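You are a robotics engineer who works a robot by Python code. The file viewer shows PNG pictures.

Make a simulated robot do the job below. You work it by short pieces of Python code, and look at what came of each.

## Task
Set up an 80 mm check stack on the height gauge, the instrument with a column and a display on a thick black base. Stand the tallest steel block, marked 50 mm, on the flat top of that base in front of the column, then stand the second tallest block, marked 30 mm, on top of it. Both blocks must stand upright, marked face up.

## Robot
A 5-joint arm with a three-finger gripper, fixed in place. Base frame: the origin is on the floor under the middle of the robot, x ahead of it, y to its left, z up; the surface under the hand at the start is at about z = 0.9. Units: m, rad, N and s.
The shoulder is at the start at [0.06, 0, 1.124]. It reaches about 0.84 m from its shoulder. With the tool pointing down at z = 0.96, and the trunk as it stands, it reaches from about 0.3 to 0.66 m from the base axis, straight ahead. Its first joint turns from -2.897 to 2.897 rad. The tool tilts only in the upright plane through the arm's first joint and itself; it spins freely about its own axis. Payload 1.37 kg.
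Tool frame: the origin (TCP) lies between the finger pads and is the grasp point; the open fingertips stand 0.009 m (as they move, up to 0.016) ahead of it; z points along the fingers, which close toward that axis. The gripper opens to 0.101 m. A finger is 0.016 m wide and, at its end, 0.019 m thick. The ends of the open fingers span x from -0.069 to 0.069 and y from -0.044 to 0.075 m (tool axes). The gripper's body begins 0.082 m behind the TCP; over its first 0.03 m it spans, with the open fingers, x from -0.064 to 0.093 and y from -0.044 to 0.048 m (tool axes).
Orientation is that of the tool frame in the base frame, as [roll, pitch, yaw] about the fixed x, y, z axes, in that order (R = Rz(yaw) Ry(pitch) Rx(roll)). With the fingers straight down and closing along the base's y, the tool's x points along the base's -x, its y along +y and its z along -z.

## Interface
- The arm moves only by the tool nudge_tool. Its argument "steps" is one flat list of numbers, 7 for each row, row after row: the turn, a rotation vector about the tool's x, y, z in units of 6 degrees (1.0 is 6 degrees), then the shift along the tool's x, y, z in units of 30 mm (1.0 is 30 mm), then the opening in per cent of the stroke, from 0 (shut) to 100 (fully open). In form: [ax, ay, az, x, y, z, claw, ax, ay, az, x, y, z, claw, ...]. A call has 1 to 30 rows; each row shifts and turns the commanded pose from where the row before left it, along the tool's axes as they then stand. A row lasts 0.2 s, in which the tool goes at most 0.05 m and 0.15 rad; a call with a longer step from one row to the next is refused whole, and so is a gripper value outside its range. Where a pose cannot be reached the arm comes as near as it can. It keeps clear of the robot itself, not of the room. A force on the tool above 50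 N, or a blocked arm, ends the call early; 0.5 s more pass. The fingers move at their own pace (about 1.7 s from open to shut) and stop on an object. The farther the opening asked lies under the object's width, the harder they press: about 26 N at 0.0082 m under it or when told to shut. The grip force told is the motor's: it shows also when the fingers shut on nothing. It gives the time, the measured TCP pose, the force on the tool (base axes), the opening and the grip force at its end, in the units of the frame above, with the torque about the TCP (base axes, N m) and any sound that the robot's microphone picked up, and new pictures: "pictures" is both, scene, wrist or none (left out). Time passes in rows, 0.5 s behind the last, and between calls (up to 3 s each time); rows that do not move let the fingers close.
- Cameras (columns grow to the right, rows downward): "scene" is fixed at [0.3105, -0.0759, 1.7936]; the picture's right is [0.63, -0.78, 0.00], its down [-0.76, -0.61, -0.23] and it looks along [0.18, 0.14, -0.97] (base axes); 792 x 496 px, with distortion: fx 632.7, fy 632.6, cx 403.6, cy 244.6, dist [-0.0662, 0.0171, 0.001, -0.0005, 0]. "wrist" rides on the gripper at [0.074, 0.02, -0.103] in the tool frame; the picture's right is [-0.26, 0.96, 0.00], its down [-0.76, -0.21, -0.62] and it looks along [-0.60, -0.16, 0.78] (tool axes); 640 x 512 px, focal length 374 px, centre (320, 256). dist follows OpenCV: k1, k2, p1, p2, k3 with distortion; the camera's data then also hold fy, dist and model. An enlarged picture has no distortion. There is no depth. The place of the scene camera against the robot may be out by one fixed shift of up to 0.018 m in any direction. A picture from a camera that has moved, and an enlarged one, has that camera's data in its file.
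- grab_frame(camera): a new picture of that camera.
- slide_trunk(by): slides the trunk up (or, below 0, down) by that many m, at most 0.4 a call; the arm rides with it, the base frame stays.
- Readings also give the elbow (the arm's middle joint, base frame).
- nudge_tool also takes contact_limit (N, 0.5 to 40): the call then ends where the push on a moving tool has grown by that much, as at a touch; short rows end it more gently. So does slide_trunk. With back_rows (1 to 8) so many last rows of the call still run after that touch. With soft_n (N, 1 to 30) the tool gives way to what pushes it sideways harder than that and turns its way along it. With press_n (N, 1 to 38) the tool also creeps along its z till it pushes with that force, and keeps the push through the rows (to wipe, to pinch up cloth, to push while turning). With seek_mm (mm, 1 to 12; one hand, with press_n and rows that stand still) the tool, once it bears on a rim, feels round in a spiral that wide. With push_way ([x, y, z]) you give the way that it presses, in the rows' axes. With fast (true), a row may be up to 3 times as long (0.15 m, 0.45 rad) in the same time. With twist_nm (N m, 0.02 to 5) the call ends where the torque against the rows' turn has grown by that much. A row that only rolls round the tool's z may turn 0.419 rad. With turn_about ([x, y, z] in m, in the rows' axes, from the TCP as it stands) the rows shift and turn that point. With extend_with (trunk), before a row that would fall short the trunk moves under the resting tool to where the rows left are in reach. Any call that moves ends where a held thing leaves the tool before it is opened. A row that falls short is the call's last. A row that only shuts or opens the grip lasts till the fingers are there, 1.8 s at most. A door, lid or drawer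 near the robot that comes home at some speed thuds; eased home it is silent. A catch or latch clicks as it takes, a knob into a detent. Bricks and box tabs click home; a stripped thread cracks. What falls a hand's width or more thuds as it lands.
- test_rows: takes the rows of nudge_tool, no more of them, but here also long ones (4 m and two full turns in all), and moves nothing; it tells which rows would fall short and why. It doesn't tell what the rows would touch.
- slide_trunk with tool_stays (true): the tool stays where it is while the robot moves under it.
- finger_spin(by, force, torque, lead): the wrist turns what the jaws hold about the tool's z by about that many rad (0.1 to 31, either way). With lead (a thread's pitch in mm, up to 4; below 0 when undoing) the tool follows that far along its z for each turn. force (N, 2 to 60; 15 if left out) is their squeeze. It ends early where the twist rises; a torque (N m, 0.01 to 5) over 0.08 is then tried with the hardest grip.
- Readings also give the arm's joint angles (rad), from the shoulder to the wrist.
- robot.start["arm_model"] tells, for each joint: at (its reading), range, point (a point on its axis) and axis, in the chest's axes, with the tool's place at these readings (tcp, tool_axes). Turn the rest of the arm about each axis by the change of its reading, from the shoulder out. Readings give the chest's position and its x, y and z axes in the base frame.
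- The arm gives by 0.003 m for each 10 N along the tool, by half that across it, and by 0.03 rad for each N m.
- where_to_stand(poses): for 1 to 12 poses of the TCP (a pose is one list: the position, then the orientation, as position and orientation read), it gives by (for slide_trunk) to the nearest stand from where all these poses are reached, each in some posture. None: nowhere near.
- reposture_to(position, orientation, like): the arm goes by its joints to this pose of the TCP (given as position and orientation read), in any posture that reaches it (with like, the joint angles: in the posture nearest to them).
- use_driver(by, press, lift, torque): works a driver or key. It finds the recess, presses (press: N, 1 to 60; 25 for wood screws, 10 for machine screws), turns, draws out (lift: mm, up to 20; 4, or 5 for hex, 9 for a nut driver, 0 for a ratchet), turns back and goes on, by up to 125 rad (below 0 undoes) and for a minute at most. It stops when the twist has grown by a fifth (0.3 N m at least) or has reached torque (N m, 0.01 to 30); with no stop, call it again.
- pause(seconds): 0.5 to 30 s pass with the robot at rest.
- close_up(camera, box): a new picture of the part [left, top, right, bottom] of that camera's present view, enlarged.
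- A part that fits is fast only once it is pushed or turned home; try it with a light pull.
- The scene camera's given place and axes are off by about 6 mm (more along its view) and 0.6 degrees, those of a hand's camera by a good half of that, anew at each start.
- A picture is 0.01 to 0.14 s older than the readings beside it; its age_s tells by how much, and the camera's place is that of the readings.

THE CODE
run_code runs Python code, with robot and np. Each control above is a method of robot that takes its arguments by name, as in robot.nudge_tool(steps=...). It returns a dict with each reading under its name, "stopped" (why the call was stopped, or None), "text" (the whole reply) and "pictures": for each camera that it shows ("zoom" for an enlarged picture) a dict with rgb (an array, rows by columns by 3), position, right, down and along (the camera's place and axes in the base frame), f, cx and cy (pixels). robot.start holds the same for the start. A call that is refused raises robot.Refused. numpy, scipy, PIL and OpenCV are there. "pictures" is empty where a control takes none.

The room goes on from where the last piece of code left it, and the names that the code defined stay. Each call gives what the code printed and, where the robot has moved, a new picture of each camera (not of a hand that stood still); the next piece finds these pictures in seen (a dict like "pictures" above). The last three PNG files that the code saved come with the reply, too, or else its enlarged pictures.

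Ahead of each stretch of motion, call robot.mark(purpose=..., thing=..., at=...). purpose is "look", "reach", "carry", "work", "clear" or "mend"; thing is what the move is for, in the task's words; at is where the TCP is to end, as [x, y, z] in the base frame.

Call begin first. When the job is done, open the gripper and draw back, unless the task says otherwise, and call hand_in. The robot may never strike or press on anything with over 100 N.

Request:
begin()

```text
The code runs in /workdir/runs/start0.
time: 0.0
position: [0.446, 0.1516, 1.1387]
orientation: [-3.14, 0.0, -3.141]
force: [-0.5, -0.9, 0.2]
wrist_torque: [0.01, 0.0, -0.02]
opening: 0.0983
grasp_force: 0.1
joint angles: [-0.372, 0.368, 0.0, 1.536, 0.0, 1.239, 0.372]
elbow: [0.2065, 0.0507, 1.427]
trunk travel left (down, up): [-0.523, 0.067]
chest position: [0.0005, 0.0016, 1.1229]
chest axes: [[1.0, -0.0002, 0.0001], [0.0002, 1.0, -0.0011], [-0.0001, 0.0011, 1.0]]
at 0 s; pictures: scene, wrist
```

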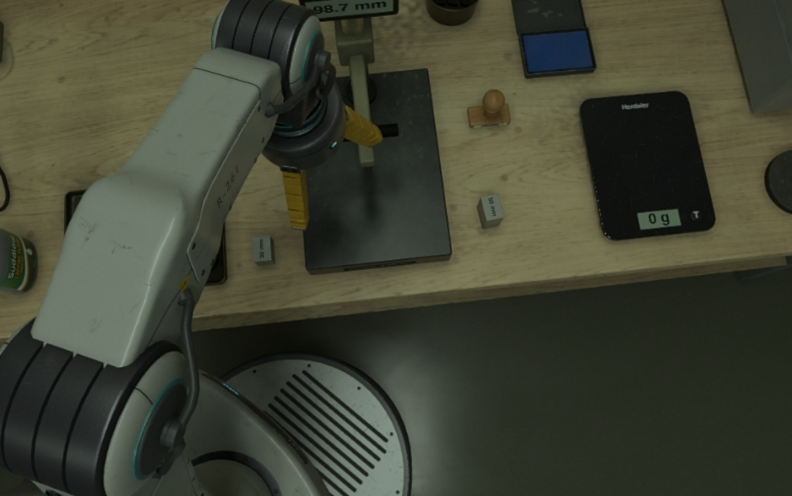

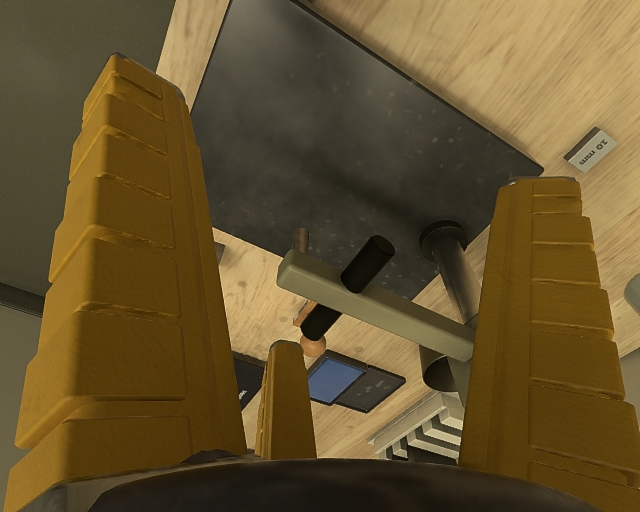

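```python
import json
s=robot.start
print({k:v for k,v in s.items() if k not in('pictures',)})
for k,p in s['pictures'].items():
    print(k,{a:b for a,b in p.items() if a!='rgb'})
from PIL import Image
r=robot.close_up(camera='scene',box=[440,160,560,260]); Image.fromarray(r['pictures']['zoom']['rgb']).save('a.png'); z1=r['pictures']['zoom']
print({a:b for a,b in z1.items() if a!='rgb'}, z1['rgb'].shape)
r=robot.close_up(camera='scene',box=[205,200,325,300]); Image.fromarray(r['pictures']['zoom']['rgb']).save('b.png'); z2=r['pictures']['zoom']
r=robot.close_up(camera='scene',box=[240,0,540,290]); Image.fromarray(r['pictures']['zoom']['rgb']).save('c.png'); z3=r['pictures']['zoom']
```

```text
{'stopped': None, 'text': 'time: 0.0\nposition: [0.446, 0.1516, 1.1387]\norientation: [-3.14, 0.0, -3.141]\nforce: [-0.5, -0.9, 0.2]\nwrist_torque: [0.01, 0.0, -0.02]\nopening: 0.0983\ngrasp_force: 0.1\njoint angles: [-0.372, 0.368, 0.0, 1.536, 0.0, 1.239, 0.372]\nelbow: [0.2065, 0.0507, 1.427]\ntrunk travel left (down, up): [-0.523, 0.067]\nchest position: [0.0005, 0.0016, 1.1229]\nchest axes: [[1.0, -0.0002, 0.0001], [0.0002, 1.0, -0.0011], [-0.0001, 0.0011, 1.0]]', 'time': 0.0, 'position': [0.446, 0.1516, 1.1387], 'orientation': [-3.14, 0.0, -3.141], 'force': [-0.5, -0.9, 0.2], 'wrist_torque': [0.01, 0.0, -0.02], 'opening': 0.0983, 'grasp_force': 0.1, 'joint angles': [-0.372, 0.368, 0.0, 1.536, 0.0, 1.239, 0.372], 'elbow': [0.2065, 0.0507, 1.427], 'trunk travel left (down, up)': [-0.523, 0.067], 'chest position': [0.0005, 0.0016, 1.1229], 'chest axes': [[1.0, -0.0002, 0.0001], [0.0002, 1.0, -0.0011], [-0.0001, 0.0011, 1.0]], 'arm_model': {'at': [-0.37141, 0.36739, 0.0, 1.53554, 0.0, 1.23866, 0.37176], 'range': [[-2.86234, 2.86234], [-1.46608, 2.05949], [0.0, 0.0], [0.03491, 2.56563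], [0.0, 0.0], [-2.00713, 2.00713], [-3.00197, 3.00197]], 'point': [[0.0601, -0.001, -0.1563], [0.0602, -0.0012, 0.0001], [0.0941, 0.0119, 0.0946], [0.2037, 0.0544, 0.3027], [0.2886, 0.0874, 0.3084], [0.4462, 0.1489, 0.2501], [0.4462, 0.149, 0.1801]], 'axis': [[-0.0001, 0.0011, -1.0], [-0.363, 0.9318, 0.0011], [0.0, 0.0, 0.0], [-0.363, 0.9318, 0.0011], [0.0, 0.0, 0.0], [-0.363, 0.9318, 0.0011], [-0.0002, 0.0011, -1.0]], 'slides': [False, False, False, False, False, False, False], 'tcp': [0.4462, 0.1491, 0.0152], 'tool_axes': [[-1.0, 0.0002, 0.0002], [0.0002, 1.0, 0.0011], [-0.0002, 0.0011, -1.0]]}}
scene {'position': array([ 0.3105, -0.0759,  1.7936]), 'right': array([ 0.6258, -0.7799,  0.    ]), 'down': array([-0.7595, -0.6094, -0.2276]), 'along': array([ 0.1775,  0.1424, -0.9738]), 'f': 632.7, 'cx': 403.6, 'cy': 244.6, 'fy': 632.6, 'dist': array([-0.0662,  0.0171,  0.001 , -0.0005,  0.    ]), 'model': 'radial', 'age_s': 0.085}
wrist {'position': array([0.3736, 0.1721, 1.2427]), 'right': array([ 0.2639,  0.9646, -0.0016]), 'down': array([ 0.7564, -0.2059,  0.6209]), 'along': array([ 0.5985, -0.1651, -0.7839]), 'f': 373.8, 'cx': 320.0, 'cy': 256.0, 'age_s': 0.1}
{'position': array([ 0.3105, -0.0759,  1.7936]), 'right': array([ 0.6258, -0.7799,  0.    ]), 'down': array([-0.7595, -0.6094, -0.2276]), 'along': array([ 0.1775,  0.1424, -0.9738]), 'f': 3133.8, 'cx': -83.8, 'cy': 421.6, 'age_s': 0.085} (498, 792, 3)
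at 0 s; pictures: a.png, b.png, c.png
```

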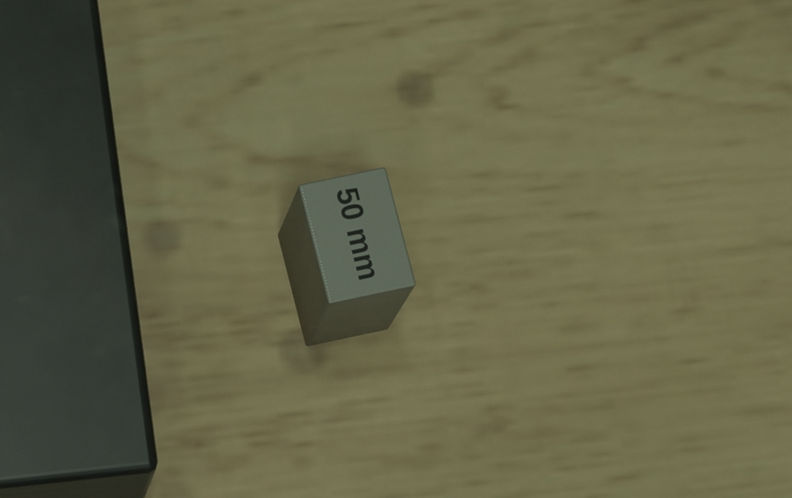

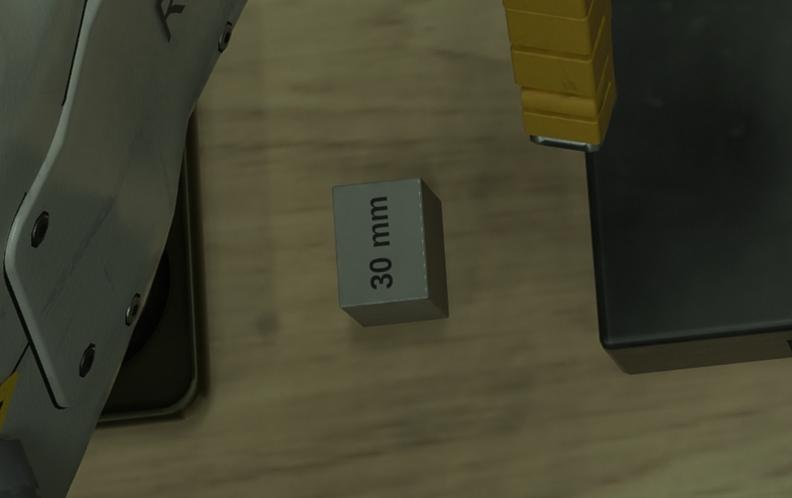

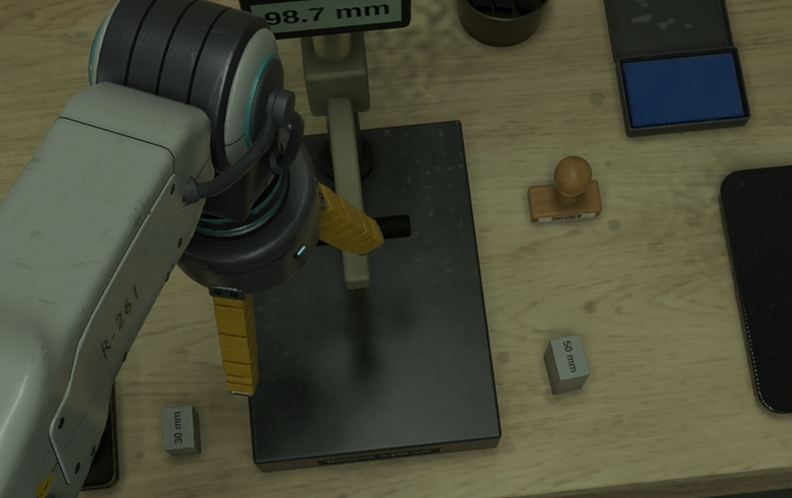

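```python
def ray(p,u,v):
    if 'dist' in p:
        import cv2
        K=np.array([[p['f'],0,p['cx']],[0,p['fy'],p['cy']],[0,0,1]])
        x,y=cv2.undistortPoints(np.array([[[u,v]]],float),K,np.array(p['dist']))[0,0]
    else:
        x=(u-p['cx'])/p['f']; y=(v-p['cy'])/p['f']
    d=np.array(p['right'])*x+np.array(p['down'])*y+np.array(p['along'])
    return np.array(p['position']),d/np.linalg.norm(d)
def atz(p,u,v,z):
    o,d=ray(p,u,v); return o+d*(z-o[2])/d[2]
def proj(p,X):
    d=np.array(X)-np.array(p['position'])
    x=d@p['right']/(d@p['along']); y=d@p['down']/(d@p['along'])
    if 'dist' in p:
        k1,k2,p1,p2,k3=p['dist']; r2=x*x+y*y; k=1+k1*r2+k2*r2*r2
        x,y=x*k+2*p1*x*y+p2*(r2+2*x*x), y*k+p1*(r2+2*y*y)+2*p2*x*y
    return np.array([p['cx']+p['f']*x,p['cy']+p['f']*y])
np.set_printoptions(precision=4,suppress=True)
for n,p,top,bot,h in [('50',z1,[(300,185),(385,168),(415,286),(329,304)],[(278,235),(306,346),(388,329)],.05),('30',z2,[(333,186),(421,178),(429,298),(340,307)],[(442,203),(449,317),(363,326)],.03)]:
    print(n)
    T=np.array([atz(p,u,v,.9+h) for u,v in top]); print(T, T.mean(0), [np.linalg.norm(T[i]-T[(i+1)%4]) for i in range(4)])
    print(np.array([atz(p,u,v,.9) for u,v in bot]))
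r=robot.close_up(camera='scene',box=[290,0,450,180]); Image.fromarray(r['pictures']['zoom']['rgb']).save('a.png'); z4=r['pictures']['zoom']
r=robot.close_up(camera='scene',box=[290,180,470,290]); Image.fromarray(r['pictures']['zoom']['rgb']).save('b.png'); z5=r['pictures']['zoom']
r=robot.close_up(camera='wrist',box=[200,150,520,400]); Image.fromarray(r['pictures']['zoom']['rgb']).save('c.png'); z6=r['pictures']['zoom']
```

```text
50
[[ 0.5852  0.006   0.95  ]
 [ 0.6042 -0.0096  0.95  ]
 [ 0.5818 -0.0368  0.95  ]
 [ 0.5626 -0.0212  0.95  ]] [ 0.5834 -0.0154  0.95  ] [np.float64(0.024603214652143553), np.float64(0.03523698773006438), np.float64(0.024725795641608463), np.float64(0.035416395440170896)]
[[ 0.585   0.0066  0.9   ]
 [ 0.563  -0.0204  0.9   ]
 [ 0.5823 -0.0362  0.9   ]]
30
[[0.3425 0.2237 0.93  ]
 [0.3599 0.2057 0.93  ]
 [0.3352 0.1809 0.93  ]
 [0.3176 0.1987 0.93  ]] [0.3388 0.2022 0.93  ] [np.float64(0.02498823210681241), np.float64(0.03504598218637096), np.float64(0.02505898072029278), np.float64(0.035285006424119456)]
[[0.3599 0.2057 0.9   ]
 [0.3355 0.1815 0.9   ]
 [0.3179 0.1993 0.9   ]]
at 0 s; pictures: a.png, b.png, c.png
```

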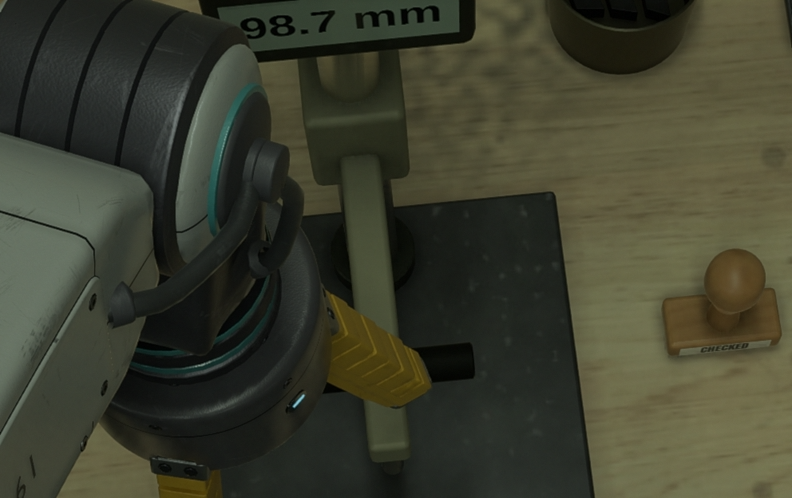

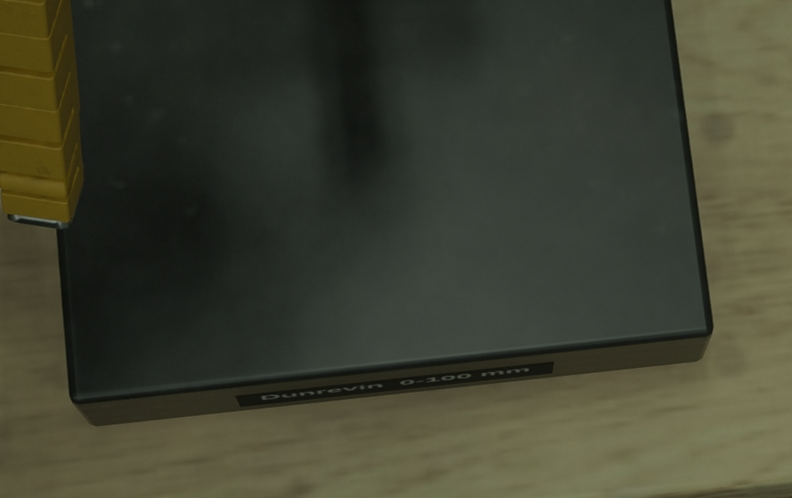

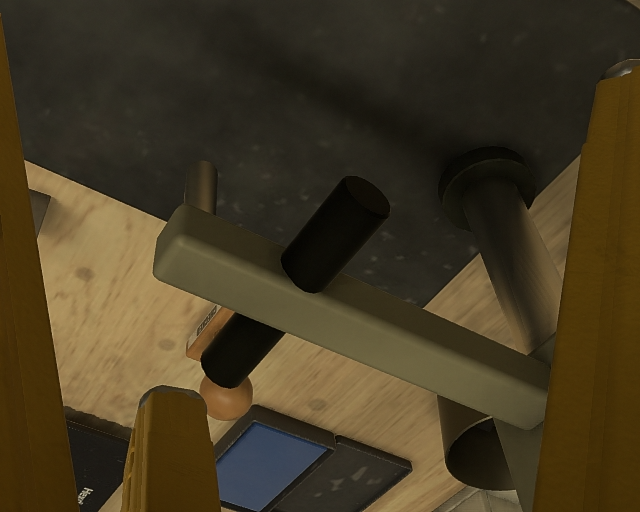

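```python
def tri(obs):
    A=np.zeros((3,3));b=np.zeros(3)
    for p,u,v in obs:
        o,d=ray(p,u,v); M=np.eye(3)-np.outer(d,d); A+=M; b+=M@o
    X=np.linalg.solve(A,b)
    return X,[np.linalg.norm(np.cross(X-ray(p,u,v)[0],ray(p,u,v)[1])) for p,u,v in obs]
S0=s['pictures']['scene'];W0=s['pictures']['wrist']
print('bottom',atz(z5,95,425,.9),atz(z5,702,361,.9))
for h in (.925,.93,.935,.94):
    print(h,atz(z5,71,402,h),atz(z5,713,331,h),atz(z4,555,192,h), atz(W0,545,170,h), atz(z6,422,307,h))
print('far right corner',tri([(z4,555,192),(z6,422,307)]))
print('probe tip',tri([(z4,393,470),(z6,203,166)]))
print('handle end',tri([(z4,473,360),(z6,224,368)]))
print('col foot',tri([(z4,373,253),(z6,488,195)]))
print('arm end top',tri([(z4,389,447),(z6,168,255)]))
print('stamp ball',tri([(z4,735,280),(z6,226,395)]))
print('10mm',atz(W0,595,152,.91))
```

```text
bottom [0.3557 0.1299 0.9   ] [ 0.4967 -0.0117  0.9   ]
0.925 [0.3553 0.1349 0.925 ] [ 0.5014 -0.0102  0.925 ] [0.7061 0.1941 0.925 ] [0.5734 0.3306 0.925 ] [0.7103 0.1923 0.925 ]
0.93 [0.355  0.1337 0.93  ] [ 0.5003 -0.0106  0.93  ] [0.7038 0.1926 0.93  ] [0.5702 0.3281 0.93  ] [0.705 0.192 0.93 ]
0.935 [0.3547 0.1325 0.935 ] [ 0.4992 -0.011   0.935 ] [0.7015 0.191  0.935 ] [0.5671 0.3256 0.935 ] [0.6997 0.1917 0.935 ]
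0.94 [0.3545 0.1313 0.94  ] [ 0.4981 -0.0114  0.94  ] [0.6992 0.1895 0.94  ] [0.5639 0.3231 0.94  ] [0.6944 0.1914 0.94  ]
far right corner (array([0.7029, 0.1919, 0.932 ]), [np.float64(4.4805447718944935e-05), np.float64(4.480544771893388e-05)])
probe tip (array([0.4934, 0.1263, 1.0547]), [np.float64(0.0014017526916020534), np.float64(0.0014017526916019639)])
handle end (array([0.5442, 0.1202, 1.0918]), [np.float64(0.0001052321404631675), np.float64(0.00010523214046332463)])
col foot (array([0.5958, 0.228 , 0.9753]), [np.float64(0.002458001838194748), np.float64(0.002458001838194771)])
arm end top (array([0.4883, 0.1212, 1.1005]), [np.float64(0.0005567245873441965), np.float64(0.0005567245873440225)])
stamp ball (array([0.7023, 0.0746, 0.9728]), [np.float64(0.0012922680133540057), np.float64(0.001292268013354061)])
10mm [0.5758 0.3811 0.91  ]
at 0 s; pictures: none, as the robot has not moved
```

```python
from scipy.spatial.transform import Rotation as Rot, Slerp
from scipy.special import comb
def Rdown(ydeg):
    a=np.radians(ydeg); y=np.array([np.cos(a),np.sin(a),0]); z=np.array([0,0,-1.]); return np.column_stack([np.cross(y,z),y,z])
def pose(r): return np.array(r['position']),Rot.from_euler('xyz',r['orientation']).as_matrix()
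def bez(C,n=400):
    C=np.array(C,float);k=len(C)-1;t=np.linspace(0,1,n)[:,None]
    return sum(comb(k,i)*t**i*(1-t)**(k-i)*C[i] for i in range(k+1))
def ease(t): return t*t*(3-2*t)
def plan(p0,R0,curve,R1,g0,g1,n,rot=(0,1),gr=(0,1)):
    L=np.r_[0,np.cumsum(np.linalg.norm(np.diff(curve,axis=0),axis=1))]
    rv=Rot.from_matrix(R0.T@R1).as_rotvec()
    rows=[];P=[];p,R=p0,R0
    for i in range(1,n+1):
        t=i/n; sL=ease(t)*L[-1]
        q=np.array([np.interp(sL,L,curve[:,k]) for k in range(3)])
        a=ease(np.clip((t-rot[0])/(rot[1]-rot[0]),0,1))
        Rn=R0@Rot.from_rotvec(rv*a).as_matrix()
        g=g0+(g1-g0)*np.clip((t-gr[0])/(gr[1]-gr[0]),0,1)
        rows.append(np.r_[Rot.from_matrix(R.T@Rn).as_rotvec()/np.radians(6),R.T@(q-p)/.03,g]); P.append(q)
        p,R=q,Rn
    return np.array(rows),np.array(P)
def flat(rows): return [float(x) for x in np.array(rows).ravel()]
p0,R0=pose(s)
R1=Rdown(140.7)
c50=np.array([0.5834,-0.0152])
tgt=np.r_[c50-0.0059*R1[:2,1],1.01]
curve=bez([p0,[0.53,0.05,1.145],[tgt[0],tgt[1],1.15],[tgt[0],tgt[1],1.11],tgt])
rows,P=plan(p0,R0,curve,R1,97,66,14,rot=(0,.85),gr=(0.1,.8))
print(P); print(np.abs(rows).max(0))
print(robot.test_rows(steps=flat(rows))['text'])
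robot.mark(purpose='reach',thing='50 mm block',at=[float(tgt[0]),float(tgt[1]),0.938])
r=robot.nudge_tool(steps=flat(rows),pictures='both'); print(r['text']); W1=r['pictures']['wrist']; S1=r['pictures']['scene']; r1=r
```

```text
[[ 0.449   0.148   1.1389]
 [ 0.4573  0.138   1.1395]
 [ 0.47    0.1226  1.1405]
 [ 0.4863  0.1029  1.1414]
 [ 0.5054  0.08    1.1421]
 [ 0.5262  0.0549  1.1414]
 [ 0.5478  0.029   1.1376]
 [ 0.5682  0.0046  1.1262]
 [ 0.5817 -0.0115  1.102 ]
 [ 0.5865 -0.0172  1.0732]
 [ 0.5877 -0.0186  1.0477]
 [ 0.5879 -0.0189  1.0277]
 [ 0.588  -0.0189  1.0147]
 [ 0.588  -0.0189  1.01  ]]
[ 0.0018  0.0008  1.0558  0.4469  1.0905  0.9581 97.    ]
every row is in reach
time: 3.9
position: [0.5889, -0.0209, 1.01]
orientation: [3.139, -0.002, -2.258]
force: [-0.5, -0.4, -0.5]
wrist_torque: [-0.02, 0.0, 0.01]
opening: 0.0663
grasp_force: 2.6
joint angles: [0.042, 0.84, 0.0, 1.161, 0.0, 1.145, -0.925]
elbow: [0.335, -0.0125, 1.3232]
joints allow a turn about the tool's z of: [3.84, -2.094]
trunk travel left (down, up): [-0.523, 0.067]
chest position: [-0.0, 0.0006, 1.1236]
chest axes: [[1.0, 0.0, -0.0003], [0.0, 1.0, -0.0006], [0.0003, 0.0006, 1.0]]
at 4 s; pictures: scene, wrist
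```

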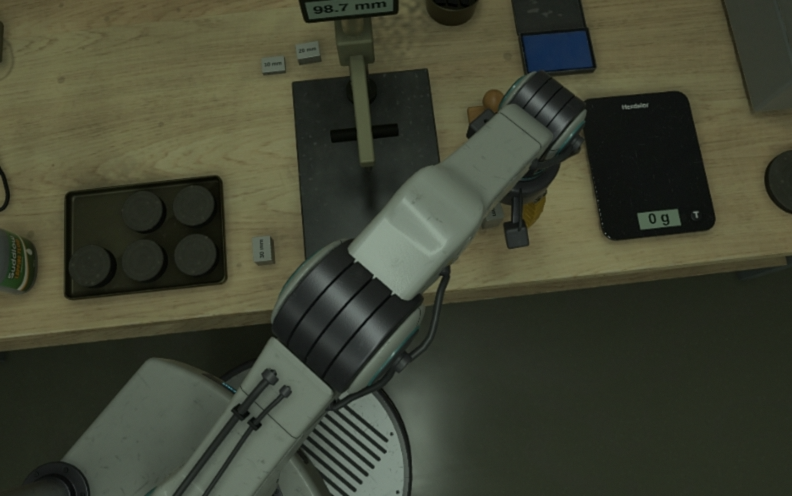

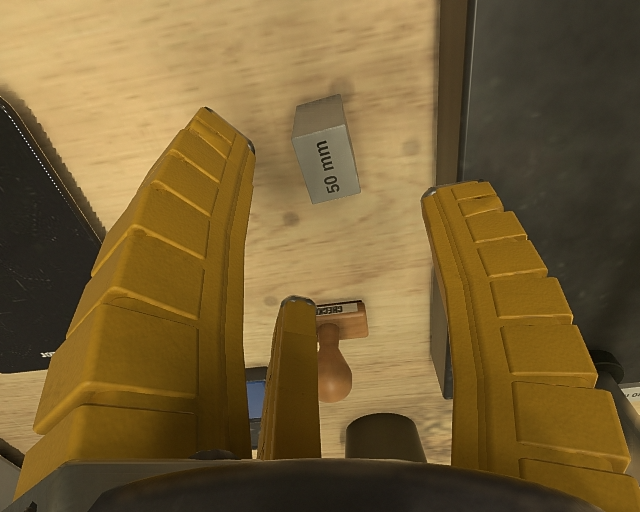

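```python
def zoom(cam,box,fn):
    z=robot.close_up(camera=cam,box=box)['pictures']['zoom']; Image.fromarray(z['rgb']).save(fn); return z
z7=zoom('wrist',[250,85,410,213],'a.png')
z8=zoom('scene',[250,0,450,180],'b.png')
z9=zoom('scene',[440,60,620,260],'c.png')
print({a:b for a,b in z7.items() if a!='rgb'})
```

```text
{'position': array([ 0.5276, -0.0647,  1.1143]), 'right': array([-0.577 ,  0.8167,  0.0009]), 'down': array([0.6425, 0.4533, 0.6179]), 'along': array([ 0.5042,  0.3571, -0.7862]), 'f': 1495.3, 'cx': 280.0, 'cy': 684.0, 'age_s': 0.101}
at 4 s; pictures: a.png, b.png, c.png
```

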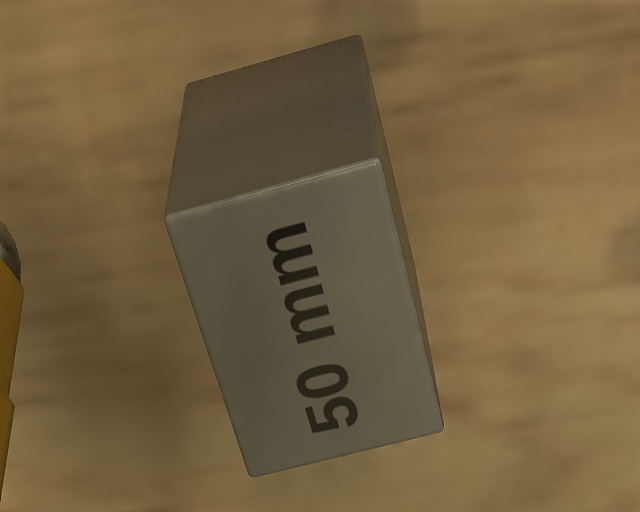

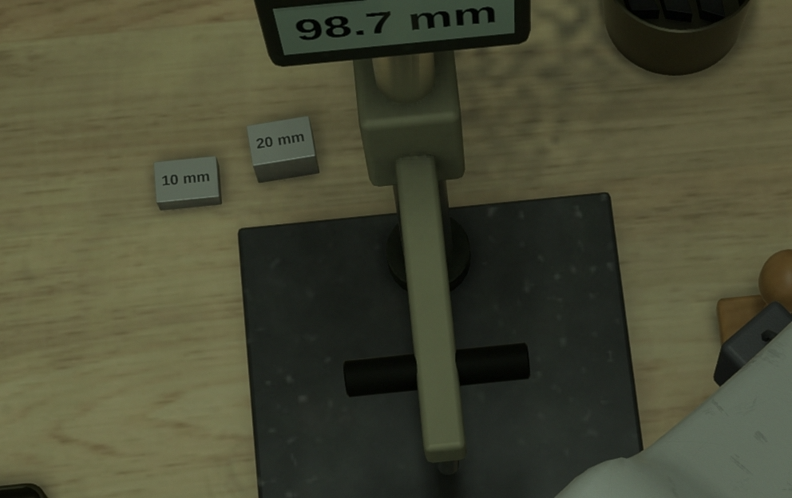

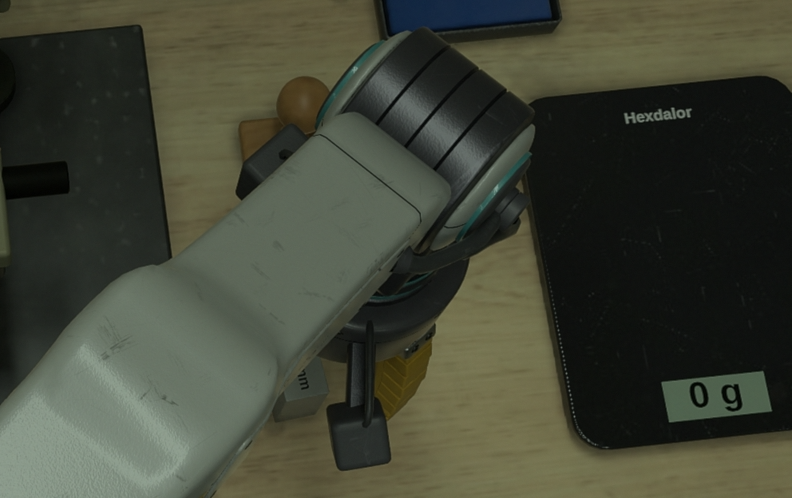

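```python
from scipy.optimize import least_squares
def corner(x,sl,sw,dz,L=.035,Wd=.025):
    a=x[3]; l=np.array([np.cos(a),np.sin(a),0]); w=np.array([-np.sin(a),np.cos(a),0])
    return np.array(x[:3])+sl*L/2*l+sw*Wd/2*w+[0,0,dz]
def fit(p,obs,x0):
    f=lambda x:np.concatenate([proj(p,corner(x,*k))-uv for k,uv in obs])
    o=least_squares(f,x0); return o.x,np.degrees(o.x[3]),np.abs(o.fun).max()
ow=[((-1,-1,0),(164,216)),((-1,1,0),(380,157)),((1,1,0),(444,432)),((1,-1,0),(250,478)),((-1,-1,-.05),(186,84)),((-1,1,-.05),(361,34))]
print(fit(z7,ow,[.583,-.015,.95,.88]))
os_=[((1,1,0),(300,185)),((1,-1,0),(385,168)),((-1,-1,0),(415,286)),((-1,1,0),(329,304)),((1,1,-.05),(278,235)),((-1,1,-.05),(306,346)),((-1,-1,-.05),(388,329))]
print(fit(z1,os_,[.583,-.015,.95,.88]))
d=dict(os_)
for k,uv in ow:
    if k in d: print(k,tri([(z7,*uv),(z1,*d[k])]))
print('knot',tri([(W1,411,147),(z1,161,236)]),tri([(W1,291,219),(z1,415,88)]))
print('base right edge top', [atz(W1,477,0,h) for h in (.93,.94,.95)],[atz(W1,463,180,h) for h in (.93,.94,.95)])
print('base right edge bottom', atz(W1,441,0,.9),atz(W1,436,180,.9))
print('stamp ball',tri([(W1,334,381),(z6,226,395)]),tri([(z4,735,280),(W1,334,381)]))
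```

```text
(array([ 0.5878, -0.0176,  0.9492,  0.8825]), np.float64(50.562590955331906), np.float64(1.1894867585330076))
(array([ 0.5848, -0.0149,  0.9463,  0.8823]), np.float64(50.55139471948665), np.float64(1.7552509208401261))
(-1, -1, 0) (array([ 0.5877, -0.0369,  0.9385]), [np.float64(0.002250522520582667), np.float64(0.002250522520582701)])
(-1, 1, 0) (array([ 0.5694, -0.0196,  0.9323]), [np.float64(0.0015646783374898498), np.float64(0.0015646783374897136)])
(1, 1, 0) (array([0.5894, 0.0064, 0.9434]), [np.float64(0.001968179788391504), np.float64(0.001968179788391292)])
(1, -1, 0) (array([ 0.6071, -0.0105,  0.9477]), [np.float64(0.0023049964634242813), np.float64(0.00230499646342401)])
(-1, -1, -0.05) (array([ 0.5987, -0.0335,  0.8498]), [np.float64(0.001193933730894405), np.float64(0.0011939337308945054)])
(-1, 1, -0.05) (array([ 0.5714, -0.0183,  0.8725]), [np.float64(0.0007068061245972668), np.float64(0.0007068061245971423)])
knot (array([0.5686, 0.0358, 0.8841]), [np.float64(0.0010831155505694474), np.float64(0.0010831155505697252)]) (array([0.6511, 0.0012, 0.8951]), [np.float64(0.0024389620516268853), np.float64(0.002438962051626775)])
base right edge top [array([ 0.5004, -0.0053,  0.93  ]), array([ 0.5019, -0.0085,  0.94  ]), array([ 0.5034, -0.0117,  0.95  ])] [array([0.5585, 0.052 , 0.93  ]), array([0.5568, 0.0457, 0.94  ]), array([0.5551, 0.0394, 0.95  ])]
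base right edge bottom [ 0.5059 -0.0096  0.9   ] [0.5733 0.0572 0.9   ]
stamp ball (array([0.7054, 0.0723, 0.9679]), [np.float64(0.0010138748753484616), np.float64(0.0010138748753480585)]) (array([0.7089, 0.0768, 0.9628]), [np.float64(0.0010576941701225914), np.float64(0.0010576941701227213)])
at 4 s; pictures: none, as the robot has not moved
```

```python
from PIL import ImageDraw
z10=zoom('wrist',[170,70,510,342],'a.png')
p1,Rm=pose(r1)
im=Image.fromarray(z10['rgb']).resize((1280,1024),Image.LANCZOS); dr=ImageDraw.Draw(im)
for ang in (90,210,330):
    a=np.radians(ang); e=np.array([np.cos(a),np.sin(a),0]); t=np.array([-np.sin(a),np.cos(a),0])
    for zz,col in ((0.012,'red'),(0.0,'cyan')):
        pts=[proj(z10,p1+Rm@(e*rr+t*tt+[0,0,zz]))*2 for rr,tt in ((.033,-.008),(.033,.008),(.052,.008),(.052,-.008),(.033,-.008))]
        dr.line([tuple(q) for q in pts],fill=col,width=1)
im.save('a.png')
```

```text
at 4 s; pictures: a.png
```

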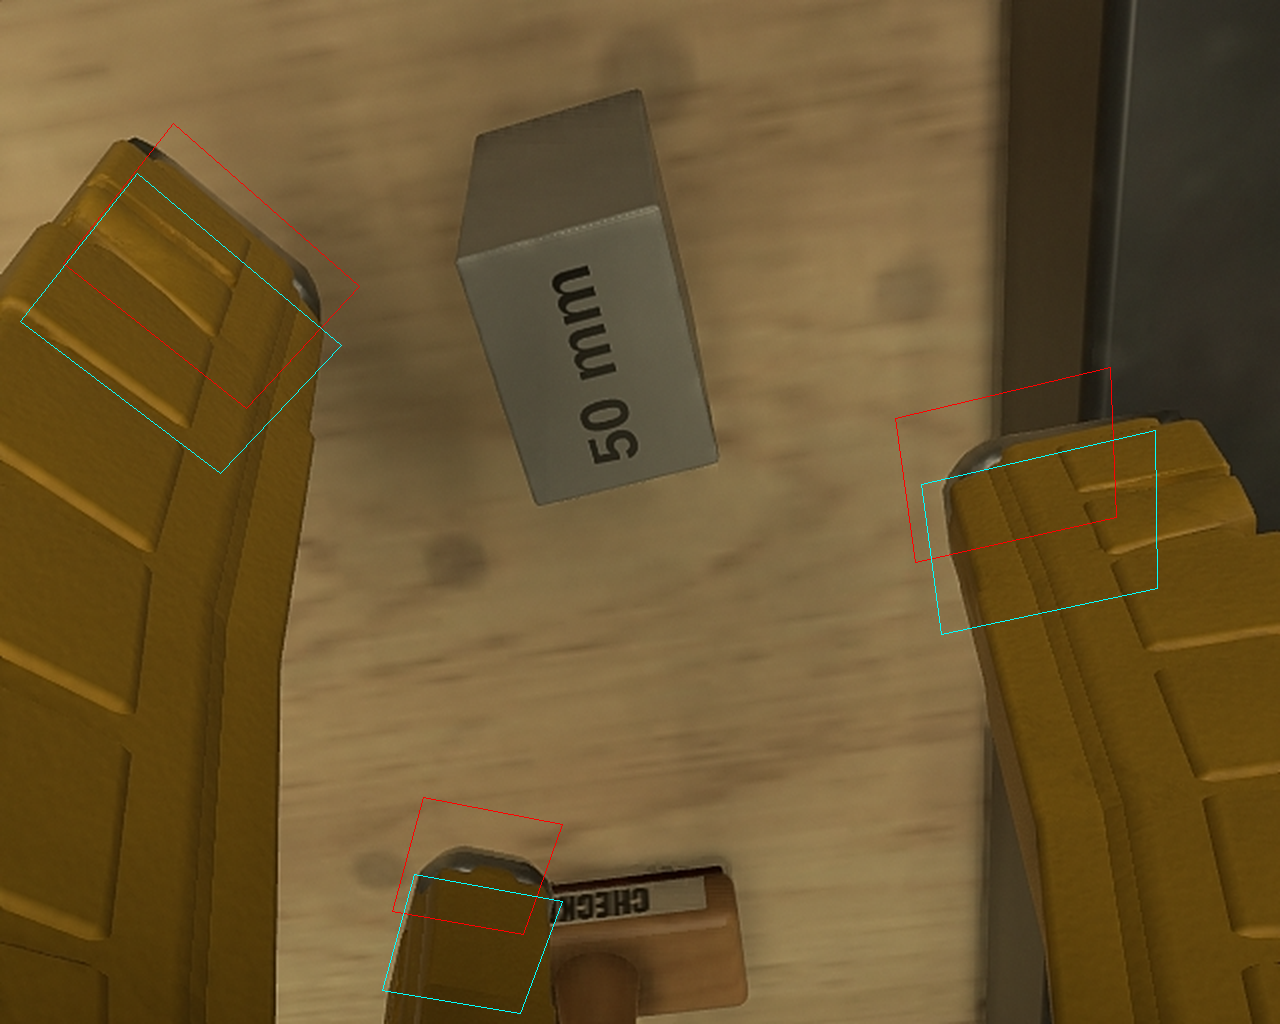

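```python
p0,R0=pose(r1)
R1=Rdown(140.55)
c50=np.array([0.5872,-0.0176])
tgt=np.r_[c50-0.005*R1[:2,1],0.941]
curve=bez([p0,[tgt[0],tgt[1],0.98],tgt])
rows,P=plan(p0,R0,curve,R1,66,60,7)
r=robot.nudge_tool(steps=flat(rows),pictures='wrist'); print(r['text']); W2=r['pictures']['wrist']; r2=r
Image.fromarray(W2['rgb']).save('a.png')
if not r['stopped']:
    r=robot.nudge_tool(steps=[0,0,0,0,0,0,26],pictures='wrist'); print(r['text']); W3=r['pictures']['wrist']; r3=r
    z11=zoom('wrist',[200,150,480,374],'b.png')
```

```text
time: 6.3
position: [0.59, -0.0198, 0.9401]
orientation: [3.141, -0.001, -2.258]
force: [0.5, 1.0, -0.2]
wrist_torque: [-0.03, 0.0, 0.0]
opening: 0.0601
grasp_force: 3.1
joint angles: [0.038, 0.937, 0.0, 1.234, 0.0, 0.97, -0.922]
elbow: [0.3506, -0.0118, 1.2973]
joints allow a turn about the tool's z of: [3.84, -2.094]
trunk travel left (down, up): [-0.523, 0.067]
chest position: [0.0001, 0.0007, 1.1236]
chest axes: [[1.0, 0.0, -0.0004], [0.0, 1.0, -0.0007], [0.0004, 0.0007, 1.0]]
time: 8.1
position: [0.5892, -0.0208, 0.9419]
orientation: [3.139, -0.001, -2.258]
force: [0.2, -0.4, 2.5]
mean force: [-0.14, -0.78, 1.3]
wrist_torque: [0.02, 0.01, 0.04]
opening: 0.0306
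grasp_force: 17.9
joint angles: [0.038, 0.939, 0.0, 1.225, 0.0, 0.981, -0.923]
elbow: [0.3526, -0.0108, 1.2945]
joints allow a turn about the tool's z of: [3.84, -2.094]
trunk travel left (down, up): [-0.523, 0.067]
chest position: [-0.0002, 0.0004, 1.1236]
chest axes: [[1.0, -0.0001, -0.0002], [0.0001, 1.0, -0.0005], [0.0002, 0.0005, 1.0]]
at 8 s; pictures: scene, wrist, a.png, b.png
```

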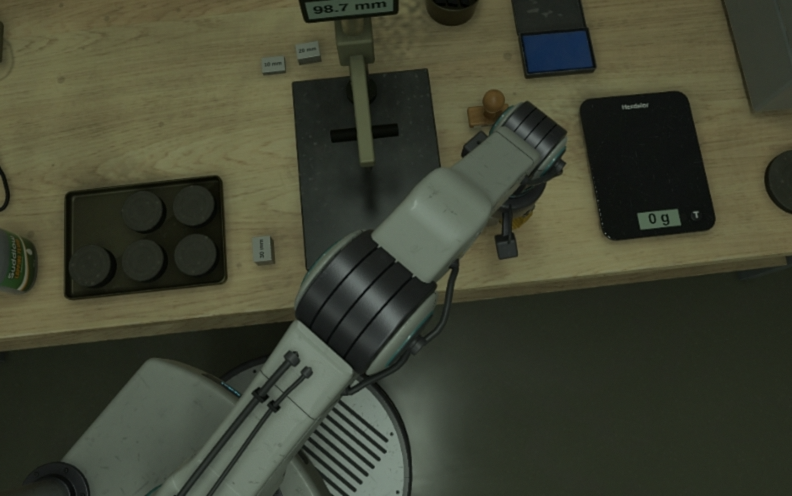

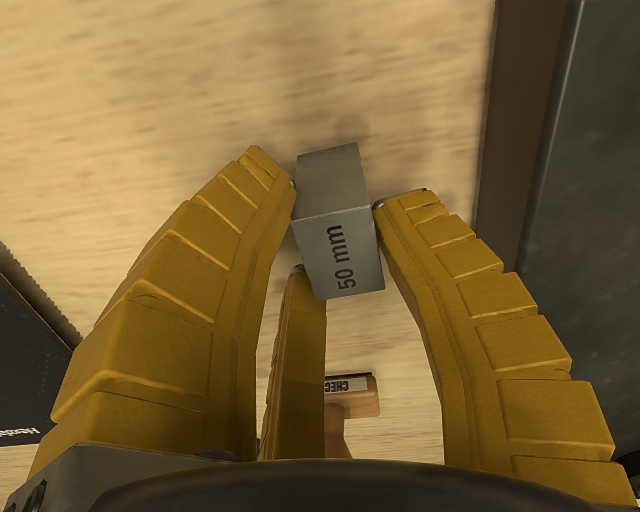

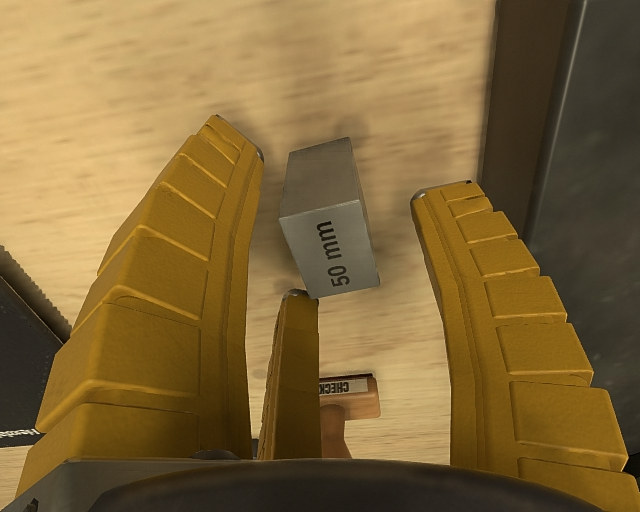

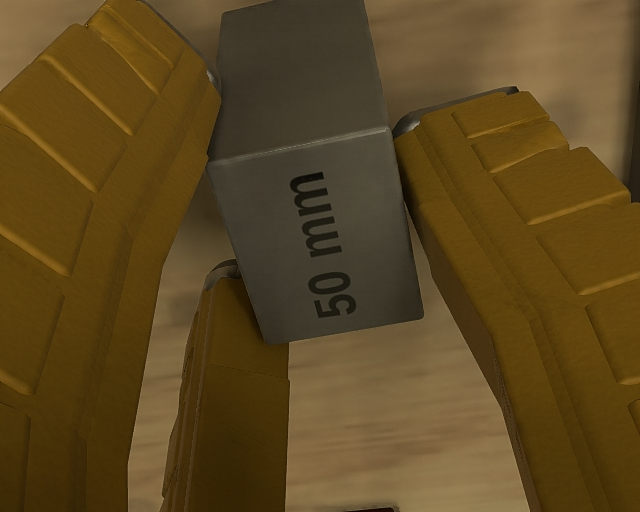

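```python
z12=zoom('wrist',[230,132,450,308],'a.png')
def corner6(x,sl,sw,dz,L=.035,Wd=.025):
    R=Rot.from_rotvec([x[4],x[5],0]).as_matrix()@Rot.from_euler('z',x[3]).as_matrix()
    return np.array(x[:3])+R@[sl*L/2,sw*Wd/2,dz]
def fit6(p,obs,x0):
    f=lambda x:np.concatenate([proj(p,corner6(x,*k))-uv for k,uv in obs])
    o=least_squares(f,list(x0)+[0,0]); return o.x[:3],np.degrees(o.x[3:]),np.abs(o.fun).max()
ow=[((-1,-1,0),(290,221)),((-1,1,0),(371,205)),((1,1,0),(385.5,289)),((1,-1,0),(315.5,300.5)),((-1,-1,-.05),(297,156)),((-1,1,-.05),(357,142))]
print(fit(W3,ow,[.583,-.015,.95,.88]),fit6(W3,ow,[.583,-.015,.95,.88]))
ow=[((-1,-1,0),(278,218)),((-1,1,0),(360,199)),((1,1,0),(380,286)),((1,-1,0),(309,299)),((-1,-1,-.05),(289,153)),((-1,1,-.05),(349,137))]
print(fit(W2,ow,[.583,-.015,.95,.88]),fit6(W2,ow,[.583,-.015,.95,.88]))
for h in (.935,.94,.945):
    print(h,atz(z8,238,229,h),atz(z8,609,192,h),atz(z5,71,402,h),atz(z5,713,331,h))
u=np.array([.708,.706,0]);u/=np.linalg.norm(u);n=np.array([-u[1],u[0],0])
for Wp,bot,top in ((W3,[(497,0),(476,230)],[(577,0),(523,270)]),(W1,[(441,0),(436,180)],[(472,0),(460,180)])):
    print('bot',[atz(Wp,*q,.9)@n for q in bot],'top',[[atz(Wp,*q,h)@n for q in top] for h in (.935,.94,.945)])
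```

```text
(array([ 0.5879, -0.0138,  0.9493,  0.8455]), np.float64(48.446351845214664), np.float64(0.7859191853215748)) (array([ 0.5878, -0.0139,  0.9495]), array([48.3026,  0.0486, -0.4327]), np.float64(0.648727479397678))
(array([ 0.5866, -0.0176,  0.9492,  0.8736]), np.float64(50.05138853940757), np.float64(1.1551251636901156)) (array([ 0.5863, -0.0178,  0.9495]), array([49.926 ,  0.3629, -0.7502]), np.float64(0.63763373845768))
0.935 [0.5572 0.336  0.935 ] [0.7016 0.1916 0.935 ] [0.3547 0.1325 0.935 ] [ 0.4992 -0.011   0.935 ]
0.94 [0.5558 0.3336 0.94  ] [0.6993 0.1901 0.94  ] [0.3545 0.1313 0.94  ] [ 0.4981 -0.0114  0.94  ]
0.945 [0.5543 0.3312 0.945 ] [0.697  0.1885 0.945 ] [0.3542 0.1301 0.945 ] [ 0.497  -0.0118  0.945 ]
bot [np.float64(-0.3640627366420016), np.float64(-0.3627587136363681)] top [[np.float64(-0.35783625675608793), np.float64(-0.35649627871176004)], [np.float64(-0.36059480840554814), np.float64(-0.3593151354037193)], [np.float64(-0.36335336005500846), np.float64(-0.3621339920956786)]]
bot [np.float64(-0.36397757371038686), np.float64(-0.364349448860543)] top [[np.float64(-0.36073233526703974), np.float64(-0.3607173688288514)], [np.float64(-0.36233924053290373), np.float64(-0.3623246914521663)], [np.float64(-0.36394614579876783), np.float64(-0.36393201407548126)]]
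at 8 s; pictures: a.png
```

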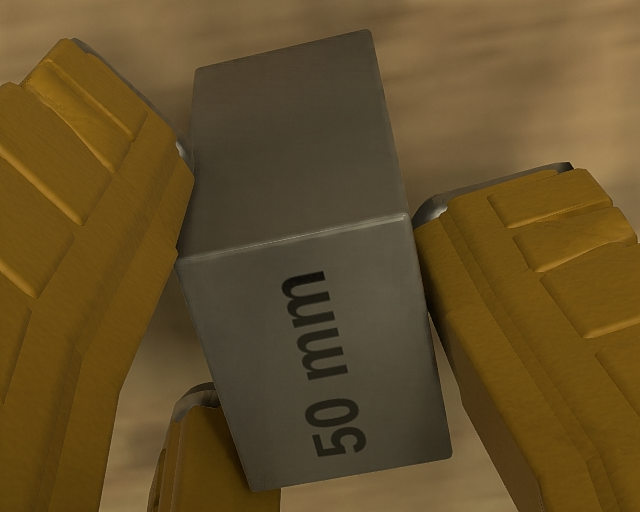

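```python
def sh(p,dv):
    q=dict(p); q['position']=np.array(p['position'])+dv; return q
for ds,dw in (([0,0,0],[0,0,0]),([.0013,-.0055,0],[-.004,0,0]),([.004,-.0024,0],[0,0,0])):
    F=np.array([.4256,.0592,.945])+ds
    loc=lambda X:np.array([(X-F)@u,(X-F)@n,X[2]])
    a,b=sh(z8,ds),sh(z6,dw)
    print('--')
    for nm,o in (('tip',[(a,448,467),(b,203,168)]),('end top L',[(a,426,447),(b,166,240)]),('end top R',[(a,464,444),(b,155,272)]),('end bot L',[(a,427,463),(b,180,206)]),('handle L',[(a,346,379),(b,366,198)])):
        X,e=tri(o); print(nm,loc(X),round(e[0],4))
    print('tip at known z',loc(atz(a,448,467,1.0437)),loc(atz(b,203,168,1.0437)))
z13=zoom('scene',[440,80,590,270],'a.png')
```

```text
--
tip [ 0.0958 -0.0004  1.056 ] 0.0009
end top L [0.0856 0.0073 1.1056] 0.0009
end top R [ 0.0889 -0.0089  1.0988] 0.0001
end bot L [0.0862 0.0079 1.0902] 0.0011
handle L [0.1226 0.0387 1.1002] 0.0007
tip at known z [ 0.0994 -0.      1.0437] [ 0.1003 -0.0084  1.0437]
--
tip [ 0.0997 -0.0001  1.0445] 0.0005
end top L [0.0887 0.0076 1.0965] 0.0012
end top R [ 0.0919 -0.0088  1.0903] 0.0001
end bot L [0.0896 0.0082 1.0802] 0.0008
handle L [0.1286 0.0398 1.0881] 0.0
tip at known z [ 0.0994 -0.      1.0437] [ 0.1005 -0.0007  1.0437]
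--
tip [ 0.0974 -0.0001  1.0495] 0.0001
end top L [0.0867 0.0075 1.1005] 0.0017
end top R [ 0.09   -0.0088  1.094 ] 0.0006
end bot L [0.0875 0.0081 1.0846] 0.0003
handle L [0.1256 0.0393 1.0929] 0.0008
tip at known z [ 0.0994 -0.      1.0437] [ 0.0992 -0.0039  1.0437]
at 8 s; pictures: a.png
```

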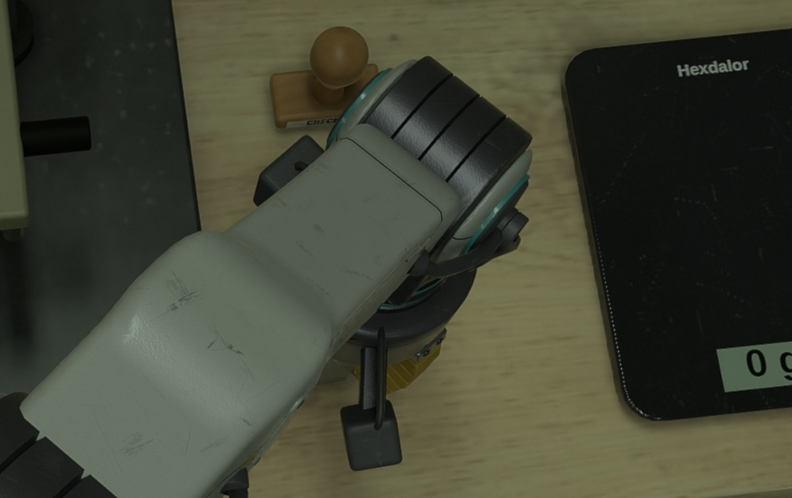

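```python
DS=np.array([.0013,-.0055,0]); F=np.array([.4256,.0592,0])+DS
loc=lambda X:np.array([(X-F)@u,(X-F)@n,X[2]])
G=lambda a,b,z:F+a*u+b*n+[0,0,z]
def wc(p,r): return sh(p,pose(r)[1]@[.004,0,0])
obst=np.array([G(a,b,z) for a in np.arange(.089,.25,.01) for b in(-.009,0,.009) for z in(1.073,1.085,1.097)]+[G(a,b,z) for a in(.121,.139) for b in np.arange(-.042,.043,.007) for z in(1.077,1.097)]+[G(.095,b,z) for b in(-.004,.004) for z in(1.043,1.06)])
def boxd(q,lo,hi): return np.linalg.norm(np.maximum(0,np.maximum(np.array(lo)-q,q-np.array(hi))),axis=1).min()
def clear(p,R):
    q=(obst-p)@R
    d=[boxd(q,[-.064,-.044,-.2],[.093,.048,-.082])]
    for ang in(90,210,330):
        d.append(boxd(q@Rot.from_euler('z',ang,degrees=True).as_matrix(),[0,-.011,-.082],[.066,.011,.016]))
    return min(d)
def check(p,R,rows):
    out=[]
    for w in rows:
        p=p+R@w[3:6]*.03; R=R@Rot.from_rotvec(w[:3]*np.radians(6)).as_matrix(); out.append(np.r_[loc(p),clear(p,R)])
    return np.array(out)
p0,R0=np.r_[c50-0.005*R1[:2,1],0.941],Rdown(140.55)
p0=(p0+pose(r2)[0]+pose(r3)[0])/3
R2=Rdown(226.5)
tgt=G(.037,0,.995)
curve=bez([p0,p0+[0,0,.075],G(.04,-.16,1.06),G(.02,-.03,1.05),G(.037,0,1.04),tgt])
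rows,P=plan(p0,R0,curve,R2,26,26,20,rot=(.08,.88))
ck=check(p0,R0,rows); print(ck,np.abs(rows).max(0))
t=robot.test_rows(steps=flat(rows))['text'];print(t)
if ck[:,3].min()>.006 and 'every row' in t:
    robot.mark(purpose='carry',thing='50 mm block',at=[float(tgt[0]),float(tgt[1]),0.987])
    r=robot.nudge_tool(steps=flat(rows),pictures='both'); print(r['text']); W4=r['pictures']['wrist']; r4=r
    z14=zoom('wrist',[230,132,450,308],'a.png'); z15=zoom('scene',[270,100,470,280],'b.png')
```

```text
[[ 0.0632 -0.1677  0.9429  0.0717]
 [ 0.0631 -0.1677  0.9484  0.0715]
 [ 0.0628 -0.1675  0.957   0.0696]
 [ 0.0619 -0.1668  0.9683  0.0658]
 [ 0.0602 -0.1649  0.9818  0.0606]
 [ 0.0574 -0.1606  0.9966  0.0549]
 [ 0.0535 -0.1524  1.0112  0.0508]
 [ 0.0488 -0.1398  1.0238  0.0526]
 [ 0.0441 -0.1236  1.0329  0.0511]
 [ 0.0401 -0.1053  1.0387  0.0371]
 [ 0.0368 -0.0861  1.0416  0.029 ]
 [ 0.0346 -0.067   1.042   0.0126]
 [ 0.0333 -0.0487  1.0402  0.0016]
 [ 0.033  -0.0319  1.0361  0.0063]
 [ 0.0336 -0.0177  1.0296  0.0172]
 [ 0.035  -0.0074  1.0207  0.0113]
 [ 0.0362 -0.0022  1.0107  0.0087]
 [ 0.0368 -0.0004  1.0023  0.0079]
 [ 0.037  -0.      0.9969  0.0077]
 [ 0.037   0.      0.995   0.0077]] [ 0.      0.      1.341   0.547   0.5345  0.4941 26.    ]
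every row is in reach
at 8 s; pictures: scene, wrist
```

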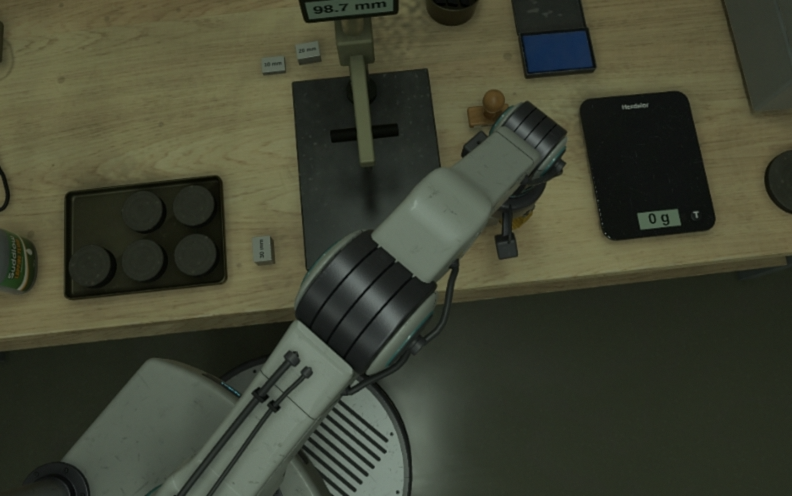

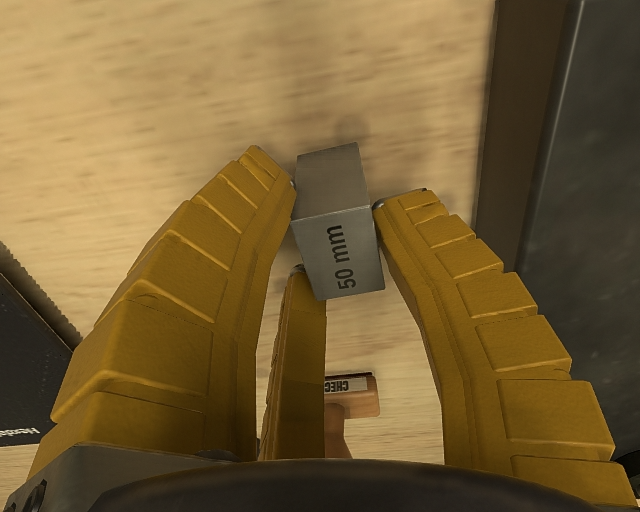

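```python
curve=bez([p0,p0+[0,0,.075],G(.02,-.165,1.04),G(-.012,-.04,1.025),G(.034,0,1.025),tgt])
rows,P=plan(p0,R0,curve,R2,26,26,20,rot=(.08,.88))
ck=check(p0,R0,rows); print(ck,np.abs(rows).max(0))
t=robot.test_rows(steps=flat(rows))['text'];print(t)
if ck[:,3].min()>.006 and 'every row' in t:
    robot.mark(purpose='carry',thing='50 mm block',at=[float(tgt[0]),float(tgt[1]),0.987])
    r=robot.nudge_tool(steps=flat(rows),pictures='both'); print(r['text']); W4=r['pictures']['wrist']; r4=r
    z14=zoom('wrist',[230,132,450,308],'a.png'); z15=zoom('scene',[270,100,470,280],'b.png')
```

```text
[[ 0.0632 -0.1677  0.9428  0.0717]
 [ 0.063  -0.1677  0.948   0.0715]
 [ 0.0624 -0.1676  0.9561  0.0697]
 [ 0.0609 -0.1671  0.9668  0.0662]
 [ 0.0578 -0.1655  0.9794  0.0618]
 [ 0.0525 -0.1616  0.9927  0.0579]
 [ 0.0451 -0.1536  1.005   0.0576]
 [ 0.0369 -0.1413  1.0143  0.0623]
 [ 0.0296 -0.1257  1.0203  0.0599]
 [ 0.0238 -0.1083  1.0236  0.049 ]
 [ 0.0199 -0.0901  1.025   0.0357]
 [ 0.0179 -0.0719  1.0248  0.0236]
 [ 0.0178 -0.0544  1.0236  0.015 ]
 [ 0.0195 -0.0383  1.0213  0.0179]
 [ 0.0228 -0.0241  1.018   0.0196]
 [ 0.0273 -0.0127  1.0136  0.0174]
 [ 0.0319 -0.0048  1.008   0.013 ]
 [ 0.0354 -0.001   1.0017  0.0094]
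 [ 0.0368 -0.0001  0.9968  0.008 ]
 [ 0.037   0.      0.995   0.0077]] [ 0.      0.      1.341   0.537   0.565   0.4445 26.    ]
every row is in reach
time: 10.8
position: [0.5129, -0.0001, 1.0248]
orientation: [-3.137, -0.002, -1.375]
force: [0.2, 0.6, 1.2]
wrist_torque: [-0.03, 0.02, 0.0]
opening: 0.0399
grasp_force: 2.7
joint angles: [0.002, 0.59, 0.0, 1.604, 0.0, 0.942, -1.768]
elbow: [0.2783, -0.0004, 1.3845]
joints allow a turn about the tool's z of: [4.712, -1.222]
trunk travel left (down, up): [-0.523, 0.067]
chest position: [-0.0004, 0.0007, 1.1236]
chest axes: [[1.0, 0.0, 0.0], [0.0, 1.0, -0.0007], [0.0, 0.0007, 1.0]]
stopped in row 11: the held thing left the tool; the commanded pose is now the measured one
at 11 s; pictures: scene, wrist, a.png, b.png
```

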